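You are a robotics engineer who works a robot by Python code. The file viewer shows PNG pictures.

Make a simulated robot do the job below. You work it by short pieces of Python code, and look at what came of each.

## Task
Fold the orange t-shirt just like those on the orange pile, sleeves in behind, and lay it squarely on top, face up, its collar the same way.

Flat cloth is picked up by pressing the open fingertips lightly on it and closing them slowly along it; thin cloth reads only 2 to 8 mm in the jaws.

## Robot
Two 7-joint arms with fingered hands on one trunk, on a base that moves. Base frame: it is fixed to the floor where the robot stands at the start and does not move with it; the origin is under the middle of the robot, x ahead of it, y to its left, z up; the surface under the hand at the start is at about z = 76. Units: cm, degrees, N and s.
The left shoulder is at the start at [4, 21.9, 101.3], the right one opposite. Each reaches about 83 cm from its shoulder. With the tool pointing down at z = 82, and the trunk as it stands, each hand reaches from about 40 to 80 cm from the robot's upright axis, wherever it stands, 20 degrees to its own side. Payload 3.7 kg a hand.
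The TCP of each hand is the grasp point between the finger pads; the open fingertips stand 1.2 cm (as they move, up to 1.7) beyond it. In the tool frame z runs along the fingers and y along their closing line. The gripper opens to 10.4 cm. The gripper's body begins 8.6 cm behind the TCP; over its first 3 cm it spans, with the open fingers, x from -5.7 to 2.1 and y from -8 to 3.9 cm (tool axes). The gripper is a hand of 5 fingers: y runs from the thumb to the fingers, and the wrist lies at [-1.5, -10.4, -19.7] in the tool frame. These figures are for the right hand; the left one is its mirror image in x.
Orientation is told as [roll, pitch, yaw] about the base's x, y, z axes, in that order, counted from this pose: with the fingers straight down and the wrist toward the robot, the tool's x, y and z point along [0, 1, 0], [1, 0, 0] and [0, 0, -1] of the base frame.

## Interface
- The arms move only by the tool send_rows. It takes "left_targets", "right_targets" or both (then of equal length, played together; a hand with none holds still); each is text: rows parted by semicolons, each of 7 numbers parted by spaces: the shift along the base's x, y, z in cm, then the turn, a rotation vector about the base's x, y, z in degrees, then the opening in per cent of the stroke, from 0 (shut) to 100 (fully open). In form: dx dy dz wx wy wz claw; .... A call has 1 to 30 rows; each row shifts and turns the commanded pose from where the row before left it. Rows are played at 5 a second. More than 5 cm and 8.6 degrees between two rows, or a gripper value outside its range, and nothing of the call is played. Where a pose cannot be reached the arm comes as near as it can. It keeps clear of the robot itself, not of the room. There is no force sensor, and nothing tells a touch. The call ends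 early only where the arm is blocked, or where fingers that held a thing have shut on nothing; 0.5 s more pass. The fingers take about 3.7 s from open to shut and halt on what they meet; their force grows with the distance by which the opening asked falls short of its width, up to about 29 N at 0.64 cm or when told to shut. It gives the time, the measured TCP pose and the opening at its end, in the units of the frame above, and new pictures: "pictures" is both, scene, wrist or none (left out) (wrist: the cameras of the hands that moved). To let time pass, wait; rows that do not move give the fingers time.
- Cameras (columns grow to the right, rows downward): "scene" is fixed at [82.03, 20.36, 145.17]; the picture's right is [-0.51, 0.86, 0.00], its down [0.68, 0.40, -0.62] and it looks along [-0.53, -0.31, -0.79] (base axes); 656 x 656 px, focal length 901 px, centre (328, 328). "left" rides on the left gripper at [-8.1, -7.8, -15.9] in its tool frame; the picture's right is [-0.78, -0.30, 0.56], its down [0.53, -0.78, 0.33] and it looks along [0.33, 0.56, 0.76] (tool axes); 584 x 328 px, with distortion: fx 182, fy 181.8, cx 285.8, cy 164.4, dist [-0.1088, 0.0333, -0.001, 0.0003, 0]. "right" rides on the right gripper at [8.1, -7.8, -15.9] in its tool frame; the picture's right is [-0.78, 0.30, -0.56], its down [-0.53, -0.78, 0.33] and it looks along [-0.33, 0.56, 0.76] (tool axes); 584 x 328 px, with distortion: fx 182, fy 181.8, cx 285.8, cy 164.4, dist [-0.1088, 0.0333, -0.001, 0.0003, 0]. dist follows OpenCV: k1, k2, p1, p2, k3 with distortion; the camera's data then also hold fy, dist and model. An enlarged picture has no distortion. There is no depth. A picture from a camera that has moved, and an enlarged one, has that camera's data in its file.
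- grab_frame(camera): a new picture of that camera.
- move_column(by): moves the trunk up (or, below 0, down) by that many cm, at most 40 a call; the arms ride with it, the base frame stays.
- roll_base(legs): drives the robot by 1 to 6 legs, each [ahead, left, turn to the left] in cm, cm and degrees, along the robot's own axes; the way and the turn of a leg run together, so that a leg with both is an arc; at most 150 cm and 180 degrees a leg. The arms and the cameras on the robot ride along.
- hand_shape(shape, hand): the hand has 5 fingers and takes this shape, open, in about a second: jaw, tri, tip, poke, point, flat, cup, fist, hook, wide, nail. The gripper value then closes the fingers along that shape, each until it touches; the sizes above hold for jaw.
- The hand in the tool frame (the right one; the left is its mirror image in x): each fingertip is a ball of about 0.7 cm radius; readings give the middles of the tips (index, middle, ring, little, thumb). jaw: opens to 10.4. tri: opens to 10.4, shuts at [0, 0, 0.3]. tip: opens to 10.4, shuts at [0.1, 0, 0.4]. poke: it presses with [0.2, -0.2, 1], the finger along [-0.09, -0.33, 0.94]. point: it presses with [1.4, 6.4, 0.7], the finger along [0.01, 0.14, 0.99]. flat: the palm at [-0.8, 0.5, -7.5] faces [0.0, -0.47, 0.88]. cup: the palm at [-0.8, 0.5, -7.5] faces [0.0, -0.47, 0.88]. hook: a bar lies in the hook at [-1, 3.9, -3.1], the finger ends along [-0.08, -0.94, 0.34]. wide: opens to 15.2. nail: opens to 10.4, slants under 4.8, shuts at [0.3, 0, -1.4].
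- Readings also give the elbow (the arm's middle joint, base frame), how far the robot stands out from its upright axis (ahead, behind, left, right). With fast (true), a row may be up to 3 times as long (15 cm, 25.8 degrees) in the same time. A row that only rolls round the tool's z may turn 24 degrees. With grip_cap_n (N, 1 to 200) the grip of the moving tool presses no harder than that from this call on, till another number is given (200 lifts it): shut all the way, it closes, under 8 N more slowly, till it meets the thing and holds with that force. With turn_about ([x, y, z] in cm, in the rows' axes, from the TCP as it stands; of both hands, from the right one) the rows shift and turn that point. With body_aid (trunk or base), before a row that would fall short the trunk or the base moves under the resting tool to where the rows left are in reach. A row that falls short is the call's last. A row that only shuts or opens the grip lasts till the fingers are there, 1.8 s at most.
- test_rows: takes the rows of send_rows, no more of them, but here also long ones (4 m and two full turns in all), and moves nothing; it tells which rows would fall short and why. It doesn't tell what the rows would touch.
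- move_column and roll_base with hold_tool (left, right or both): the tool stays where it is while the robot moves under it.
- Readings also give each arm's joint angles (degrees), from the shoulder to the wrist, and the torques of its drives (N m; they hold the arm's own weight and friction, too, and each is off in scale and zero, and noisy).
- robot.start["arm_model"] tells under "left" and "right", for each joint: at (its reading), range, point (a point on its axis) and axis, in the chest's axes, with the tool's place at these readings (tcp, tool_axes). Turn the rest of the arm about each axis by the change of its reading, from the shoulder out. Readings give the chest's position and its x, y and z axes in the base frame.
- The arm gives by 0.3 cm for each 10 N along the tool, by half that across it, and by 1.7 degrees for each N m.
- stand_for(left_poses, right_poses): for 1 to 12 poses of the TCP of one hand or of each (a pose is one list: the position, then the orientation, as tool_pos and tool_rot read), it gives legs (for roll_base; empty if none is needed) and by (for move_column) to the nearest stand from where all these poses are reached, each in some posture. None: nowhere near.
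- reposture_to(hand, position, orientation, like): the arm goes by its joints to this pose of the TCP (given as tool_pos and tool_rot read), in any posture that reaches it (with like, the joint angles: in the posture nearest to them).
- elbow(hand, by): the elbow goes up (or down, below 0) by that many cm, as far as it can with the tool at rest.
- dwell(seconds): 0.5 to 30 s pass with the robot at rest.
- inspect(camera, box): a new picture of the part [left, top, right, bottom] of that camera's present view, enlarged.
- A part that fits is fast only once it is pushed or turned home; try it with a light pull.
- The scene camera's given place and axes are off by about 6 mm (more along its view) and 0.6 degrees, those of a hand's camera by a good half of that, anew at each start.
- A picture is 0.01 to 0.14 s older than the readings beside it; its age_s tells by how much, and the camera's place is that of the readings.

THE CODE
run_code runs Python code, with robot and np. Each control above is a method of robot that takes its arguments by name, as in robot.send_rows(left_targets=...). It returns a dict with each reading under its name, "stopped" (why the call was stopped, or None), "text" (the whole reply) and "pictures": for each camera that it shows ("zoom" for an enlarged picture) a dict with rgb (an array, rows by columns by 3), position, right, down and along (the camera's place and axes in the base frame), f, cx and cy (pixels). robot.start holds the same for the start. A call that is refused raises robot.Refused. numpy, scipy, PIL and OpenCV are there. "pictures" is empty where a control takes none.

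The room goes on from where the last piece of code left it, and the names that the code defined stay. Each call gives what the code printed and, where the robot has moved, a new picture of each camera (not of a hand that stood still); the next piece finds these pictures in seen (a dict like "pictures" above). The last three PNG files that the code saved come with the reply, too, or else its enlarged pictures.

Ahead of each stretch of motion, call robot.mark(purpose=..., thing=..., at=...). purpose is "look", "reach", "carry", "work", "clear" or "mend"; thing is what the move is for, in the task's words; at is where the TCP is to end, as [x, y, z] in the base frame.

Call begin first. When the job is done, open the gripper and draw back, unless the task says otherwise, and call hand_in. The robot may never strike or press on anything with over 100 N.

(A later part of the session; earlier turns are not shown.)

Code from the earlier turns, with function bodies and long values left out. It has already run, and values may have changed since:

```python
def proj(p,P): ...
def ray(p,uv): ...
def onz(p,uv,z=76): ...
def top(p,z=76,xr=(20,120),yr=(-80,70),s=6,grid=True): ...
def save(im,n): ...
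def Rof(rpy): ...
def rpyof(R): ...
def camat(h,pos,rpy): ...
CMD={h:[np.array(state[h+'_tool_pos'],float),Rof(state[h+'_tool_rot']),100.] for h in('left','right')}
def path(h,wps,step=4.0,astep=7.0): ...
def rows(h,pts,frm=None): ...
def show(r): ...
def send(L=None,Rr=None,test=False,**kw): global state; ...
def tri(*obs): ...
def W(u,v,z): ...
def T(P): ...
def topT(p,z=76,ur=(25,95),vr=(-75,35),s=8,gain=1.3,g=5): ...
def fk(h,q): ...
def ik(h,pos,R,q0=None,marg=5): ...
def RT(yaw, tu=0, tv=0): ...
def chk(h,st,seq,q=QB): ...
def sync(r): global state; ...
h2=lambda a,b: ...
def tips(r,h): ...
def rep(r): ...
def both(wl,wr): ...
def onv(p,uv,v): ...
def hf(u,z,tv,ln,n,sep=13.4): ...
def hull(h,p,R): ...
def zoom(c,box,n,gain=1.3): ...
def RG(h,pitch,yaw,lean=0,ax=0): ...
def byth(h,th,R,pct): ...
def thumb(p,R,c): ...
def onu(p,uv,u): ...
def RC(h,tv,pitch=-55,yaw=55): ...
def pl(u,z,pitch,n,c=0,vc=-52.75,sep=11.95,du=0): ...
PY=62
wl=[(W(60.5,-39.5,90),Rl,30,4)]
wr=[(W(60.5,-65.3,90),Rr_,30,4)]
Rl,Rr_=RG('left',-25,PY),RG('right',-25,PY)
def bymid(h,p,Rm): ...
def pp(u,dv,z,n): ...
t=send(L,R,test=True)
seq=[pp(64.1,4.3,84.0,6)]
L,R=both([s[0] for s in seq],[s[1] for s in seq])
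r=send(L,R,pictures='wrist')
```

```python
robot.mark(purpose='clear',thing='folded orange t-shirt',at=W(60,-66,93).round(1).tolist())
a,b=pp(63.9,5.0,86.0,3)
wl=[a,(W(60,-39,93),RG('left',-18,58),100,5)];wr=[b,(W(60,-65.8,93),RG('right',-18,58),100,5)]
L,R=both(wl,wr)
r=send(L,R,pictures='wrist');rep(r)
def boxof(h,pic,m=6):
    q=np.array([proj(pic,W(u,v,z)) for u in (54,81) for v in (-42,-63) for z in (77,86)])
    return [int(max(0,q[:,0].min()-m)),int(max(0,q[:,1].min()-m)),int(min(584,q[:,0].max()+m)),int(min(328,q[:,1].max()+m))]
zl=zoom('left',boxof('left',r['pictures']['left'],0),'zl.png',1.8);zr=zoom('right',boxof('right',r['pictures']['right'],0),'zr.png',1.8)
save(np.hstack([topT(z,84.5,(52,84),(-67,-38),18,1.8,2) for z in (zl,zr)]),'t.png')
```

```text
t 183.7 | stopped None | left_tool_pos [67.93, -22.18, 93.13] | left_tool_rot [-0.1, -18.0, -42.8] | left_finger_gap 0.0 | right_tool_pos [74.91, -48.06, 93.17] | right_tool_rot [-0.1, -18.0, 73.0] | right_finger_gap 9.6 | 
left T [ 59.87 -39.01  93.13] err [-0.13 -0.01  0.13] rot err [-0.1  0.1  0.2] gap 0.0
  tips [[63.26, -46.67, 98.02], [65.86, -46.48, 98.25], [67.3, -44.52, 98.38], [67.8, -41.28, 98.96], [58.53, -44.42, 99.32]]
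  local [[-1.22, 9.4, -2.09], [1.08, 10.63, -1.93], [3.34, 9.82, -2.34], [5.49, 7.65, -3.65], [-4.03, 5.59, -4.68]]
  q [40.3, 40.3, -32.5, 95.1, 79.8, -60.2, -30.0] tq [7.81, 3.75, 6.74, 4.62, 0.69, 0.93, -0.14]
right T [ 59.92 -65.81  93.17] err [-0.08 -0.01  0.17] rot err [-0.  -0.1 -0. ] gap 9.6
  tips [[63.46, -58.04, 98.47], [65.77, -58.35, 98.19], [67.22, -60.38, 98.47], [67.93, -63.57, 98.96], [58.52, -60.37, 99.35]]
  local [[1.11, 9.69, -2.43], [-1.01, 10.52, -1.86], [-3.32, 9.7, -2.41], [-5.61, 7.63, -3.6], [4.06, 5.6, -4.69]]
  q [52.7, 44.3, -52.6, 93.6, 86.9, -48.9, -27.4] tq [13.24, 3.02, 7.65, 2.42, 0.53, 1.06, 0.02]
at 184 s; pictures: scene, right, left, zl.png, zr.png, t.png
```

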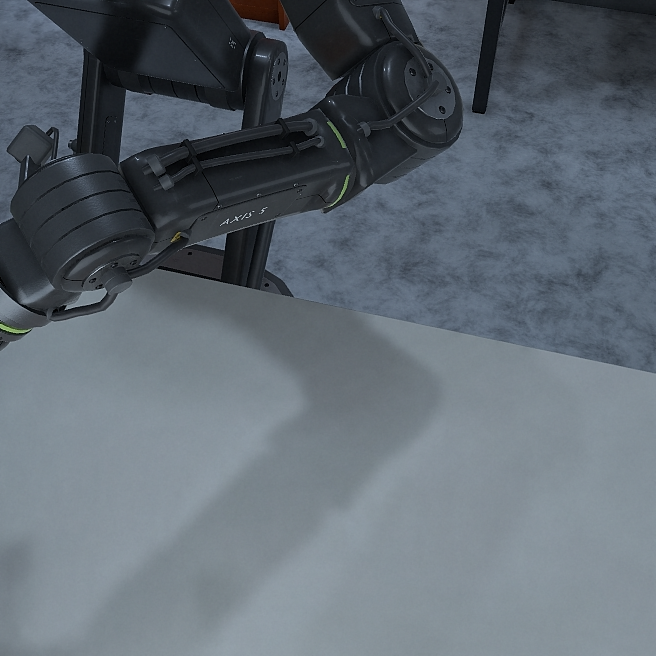

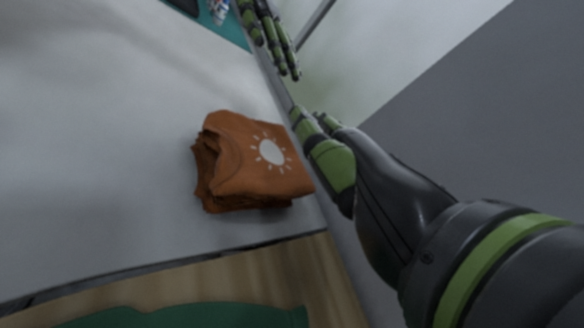

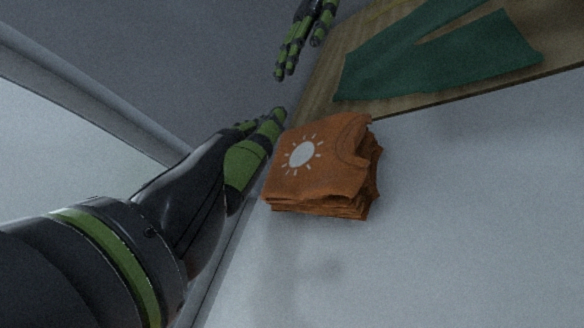

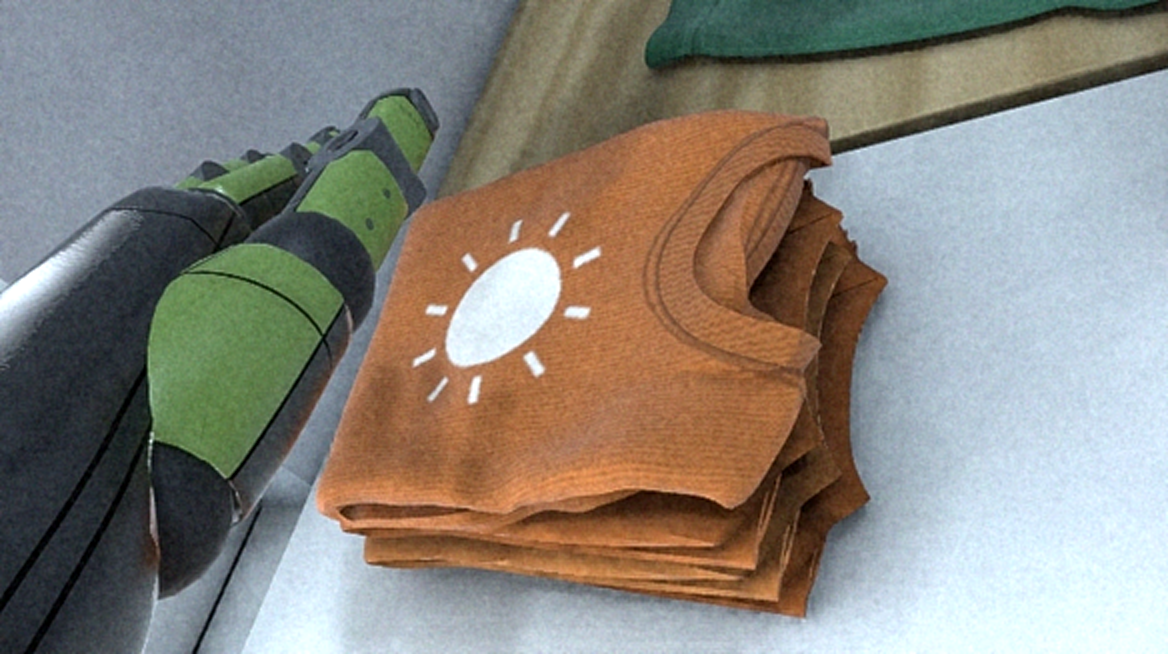

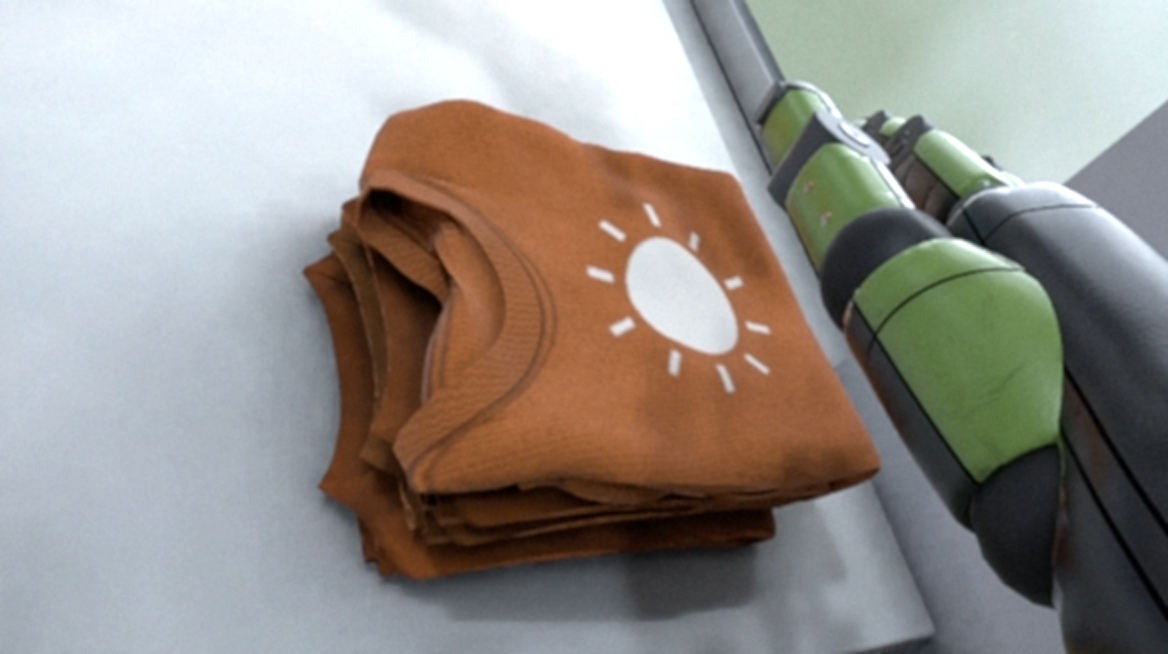

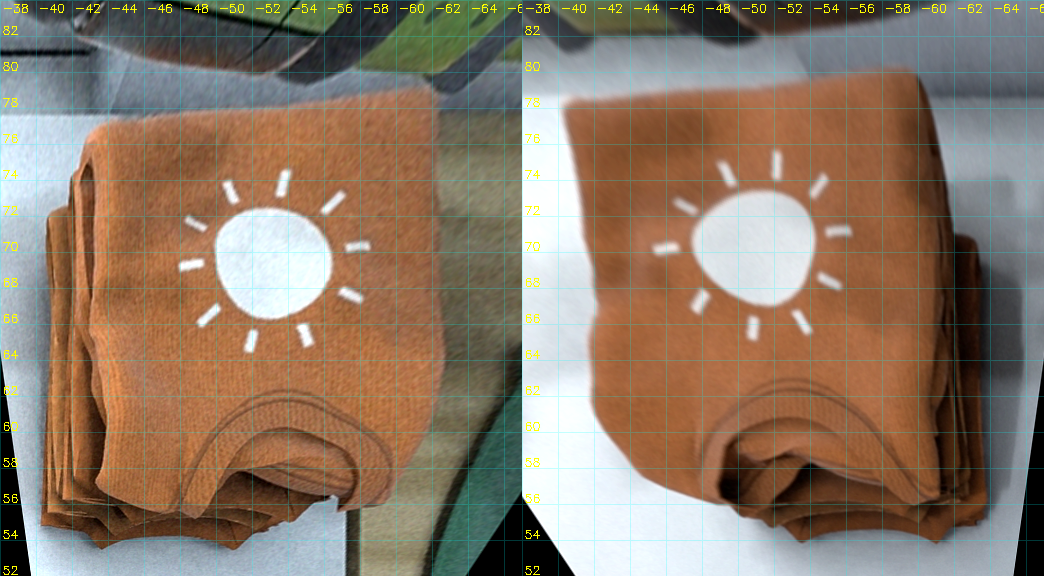

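```python
for n,a,b in [('sun',(503,307),(682,296)),('ray nearL',(577,313),(600,274)),('ray nearR',(587,257),(622,326)),('ray far',(436,311),(757,328)),
  ('tipL',(820,342),(360,190)),('tipR',(831,163),(393,450)),('shL',(735,508),(385,122)),('shR',(826,120),(415,492)),('foldR',(416,212),(879,468)),('foldL',(317,500),(733,175)),('crestL',(655,490),(455,100)),('crestR',(720,112),(560,478)),('bot L',(870,498),(304,271)),('bot R',(887,281),(319,487)),('pile tipR',(843,217),(360,457))]:
    X,e=tri((zl,h2(*a)),(zr,h2(*b)));print(n,T(X).round(1),e)
print('bottom L hem corner',T(onz(zl,h2(807,615),76.9)).round(1),'bottom R far',T(onz(zr,h2(773,537),77.2)).round(1),'bottom R sh',T(onz(zr,h2(425,578),77.5)).round(1))
print('pile top far L',T(onz(zl,h2(343,531),82)).round(1),'sh L',T(onz(zl,h2(718,546),81.3)).round(1))
z2=zoom('left',[255,170,385,228],'zl2.png',1.9);z3=zoom('right',[195,170,325,222],'zr2.png',1.9)
```

```text
sun [ 68.7 -52.3  85.5] [0.33, 0.33]
ray nearL [ 64.9 -51.6  85. ] [0.3, 0.3]
ray nearR [ 65.1 -54.4  85.2] [0.29, 0.29]
ray far [ 73.3 -53.1  85.2] [0.31, 0.31]
tipL [ 55.7 -49.2  84.3] [0.36, 0.36]
tipR [ 56.5 -58.9  82.7] [0.19, 0.19]
shL [ 57.7 -43.9  83.4] [0.11, 0.11]
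shR [ 56.7 -60.7  83.4] [0.22, 0.22]
foldR [ 77.8 -60.7  85.5] [0.23, 0.23]
foldL [ 75.5 -42.9  85.8] [0.39, 0.39]
crestL [ 59.7 -43.6  85.2] [0.35, 0.35]
crestR [ 60.5 -61.2  85.1] [0.37, 0.37]
bot L [ 56.1 -47.3  77.3] [0.27, 0.27]
bot R [ 56.1 -57.3  77.1] [0.24, 0.24]
pile tipR [ 56.5 -57.9  80.6] [0.02, 0.02]
bottom L hem corner [ 57.7 -43.   76.9] bottom R far [ 78.8 -60.3  77.2] bottom R sh [ 59.6 -61.2  77.5]
pile top far L [ 77.3 -43.   82. ] sh L [ 59.  -43.5  81.3]
at 184 s; pictures: zl2.png, zr2.png
```

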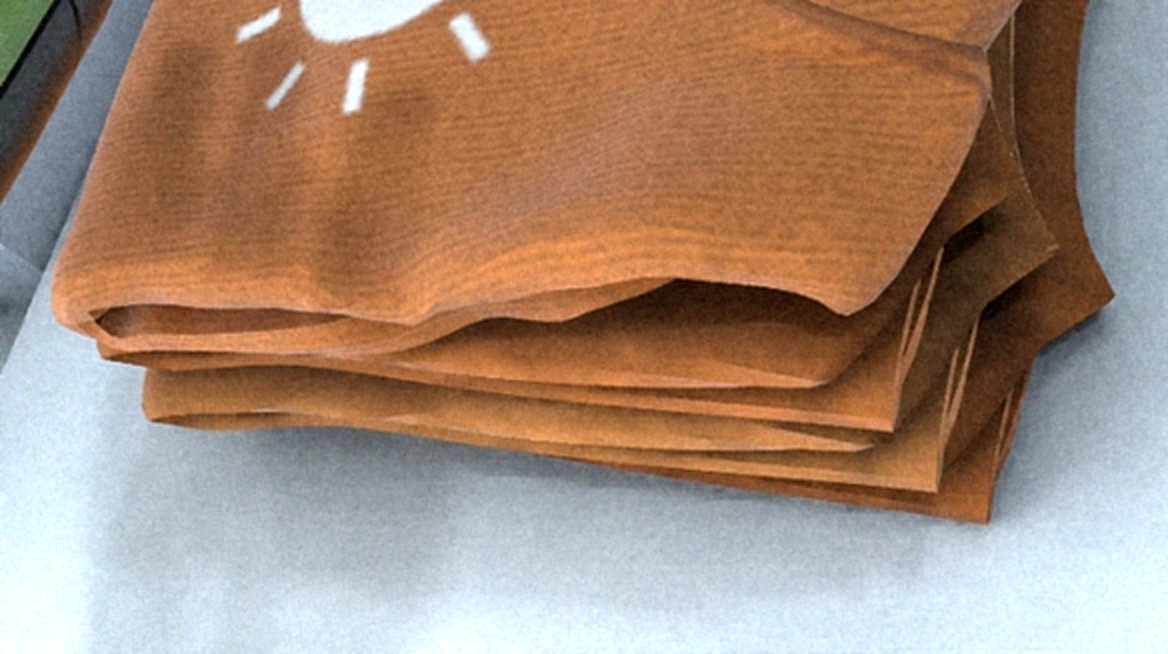

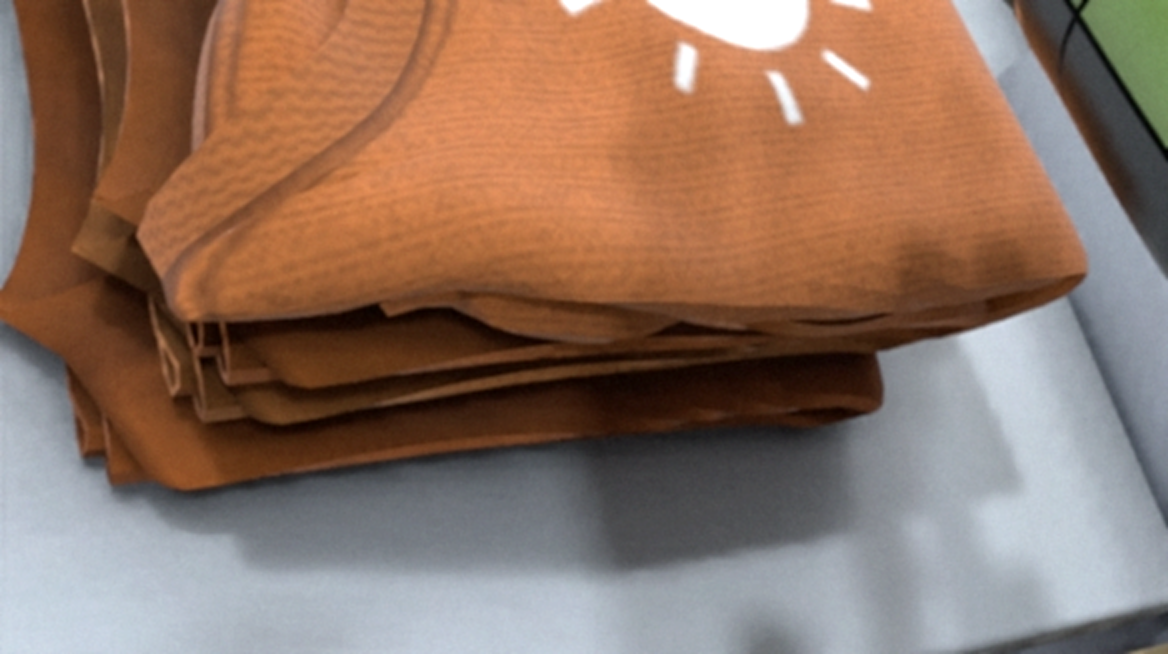

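```python
robot.mark(purpose='clear',thing='folded orange t-shirt',at=W(50,-68,98).round(1).tolist())
wl=[(W(50,-36.8,98),RG('left',-22,45),100,6)];wr=[(W(50,-68,98),RG('right',-22,45),100,6)]
L,R=both(wl,wr)
t=send(L,R,test=True)
if 'every row is in reach' in t['text']:
    r=send(L,R,pictures='wrist');rep(r)
    zl=zoom('left',boxof('left',r['pictures']['left'],8),'zl.png',1.8);zr=zoom('right',boxof('right',r['pictures']['right'],8),'zr.png',1.8)
```

```text
every row is in reach
left fingertips at the last pose, as now bent (base frame): [[63.9, -27.7, 103.6], [66.1, -26.3, 103.8], [66.4, -23.9, 104.0], [65.3, -20.8, 104.3], [58.6, -27.9, 104.5]]
right fingertips at the last pose, as now bent (base frame): [[68.9, -45.3, 103.9], [71.2, -45.3, 103.8], [72.7, -47.4, 104.0], [73.4, -50.6, 104.3], [64.1, -47.7, 104.6]]
t 186.1 | stopped None | left_tool_pos [57.62, -22.62, 98.04] | left_tool_rot [-0.3, -21.9, -30.2] | left_finger_gap 0.0 | right_tool_pos [65.8, -52.74, 98.12] | right_tool_rot [-0.2, -21.9, 60.0] | right_finger_gap 9.6 | 
left T [ 49.8  -36.76  98.04] err [-0.2   0.04  0.04] rot err [-0.2  0.2 -0.3] gap 0.0
  tips [[54.49, -43.2, 103.56], [57.02, -42.48, 103.79], [57.99, -40.25, 103.86], [57.76, -36.96, 104.25], [49.38, -42.02, 104.49]]
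  local [[-1.22, 9.36, -2.18], [1.08, 10.63, -1.93], [3.34, 9.82, -2.34], [5.49, 7.65, -3.65], [-4.03, 5.59, -4.68]]
  q [21.9, 57.8, -20.2, 127.6, 67.3, -52.4, 1.3] tq [5.38, 6.05, 6.18, 3.37, 0.03, 1.05, -0.11]
right T [ 49.91 -67.97  98.12] err [-0.09  0.03  0.12] rot err [-0.2 -0.1 -0.1] gap 9.6
  tips [[54.83, -61.46, 103.99], [57.03, -62.27, 103.77], [57.97, -64.59, 103.98], [57.92, -67.88, 104.32], [49.47, -62.65, 104.55]]
  local [[1.11, 9.69, -2.43], [-1.01, 10.52, -1.86], [-3.32, 9.7, -2.41], [-5.61, 7.63, -3.6], [4.06, 5.6, -4.69]]
  q [42.4, 63.6, -46.2, 127.1, 63.4, -42.7, 12.0] tq [9.24, 5.94, 6.93, 1.62, 0.01, 1.18, 0.04]
at 186 s; pictures: scene, right, left, zl.png, zr.png
```

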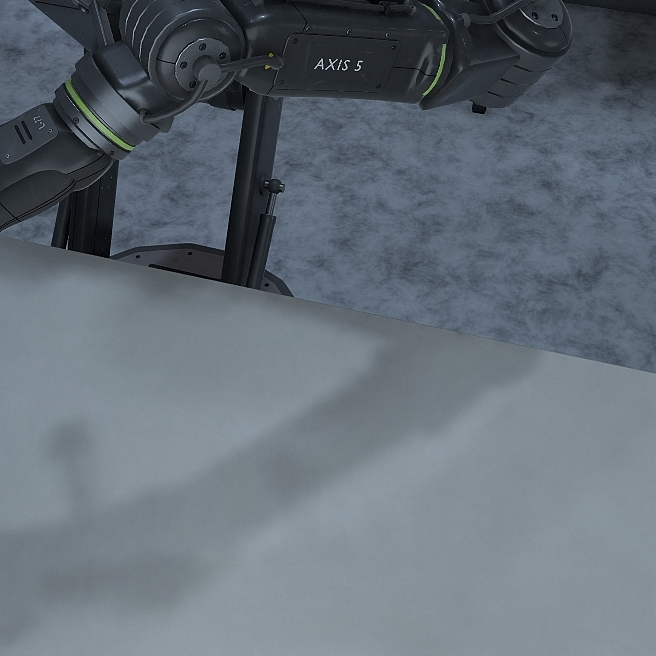

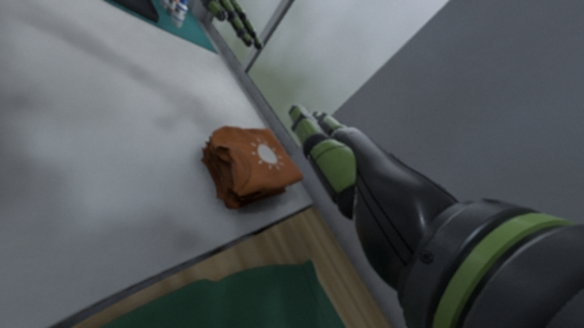

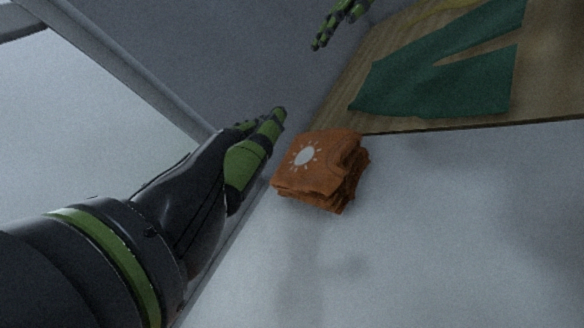

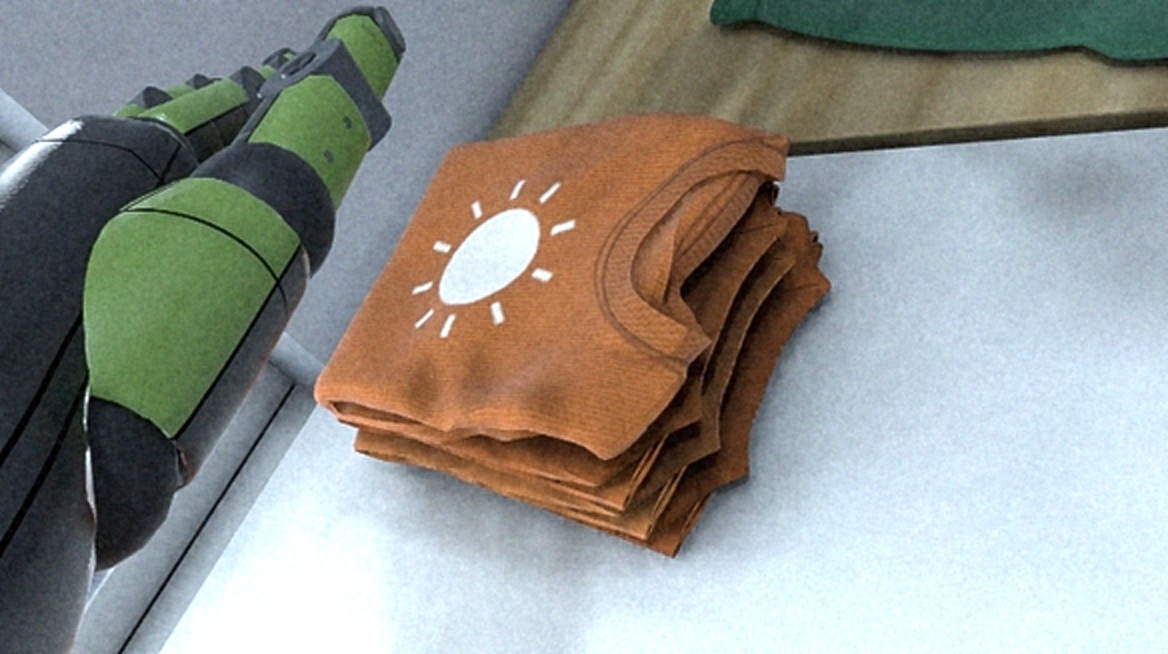

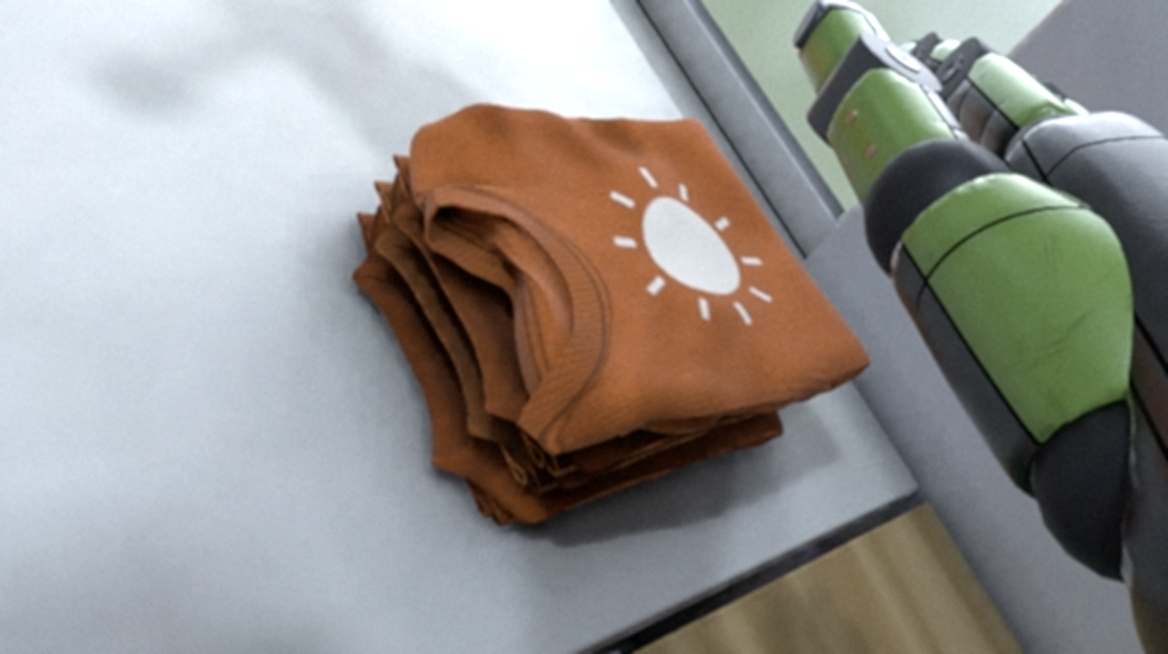

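Request:
hand_in()

```text
Handed in.
```

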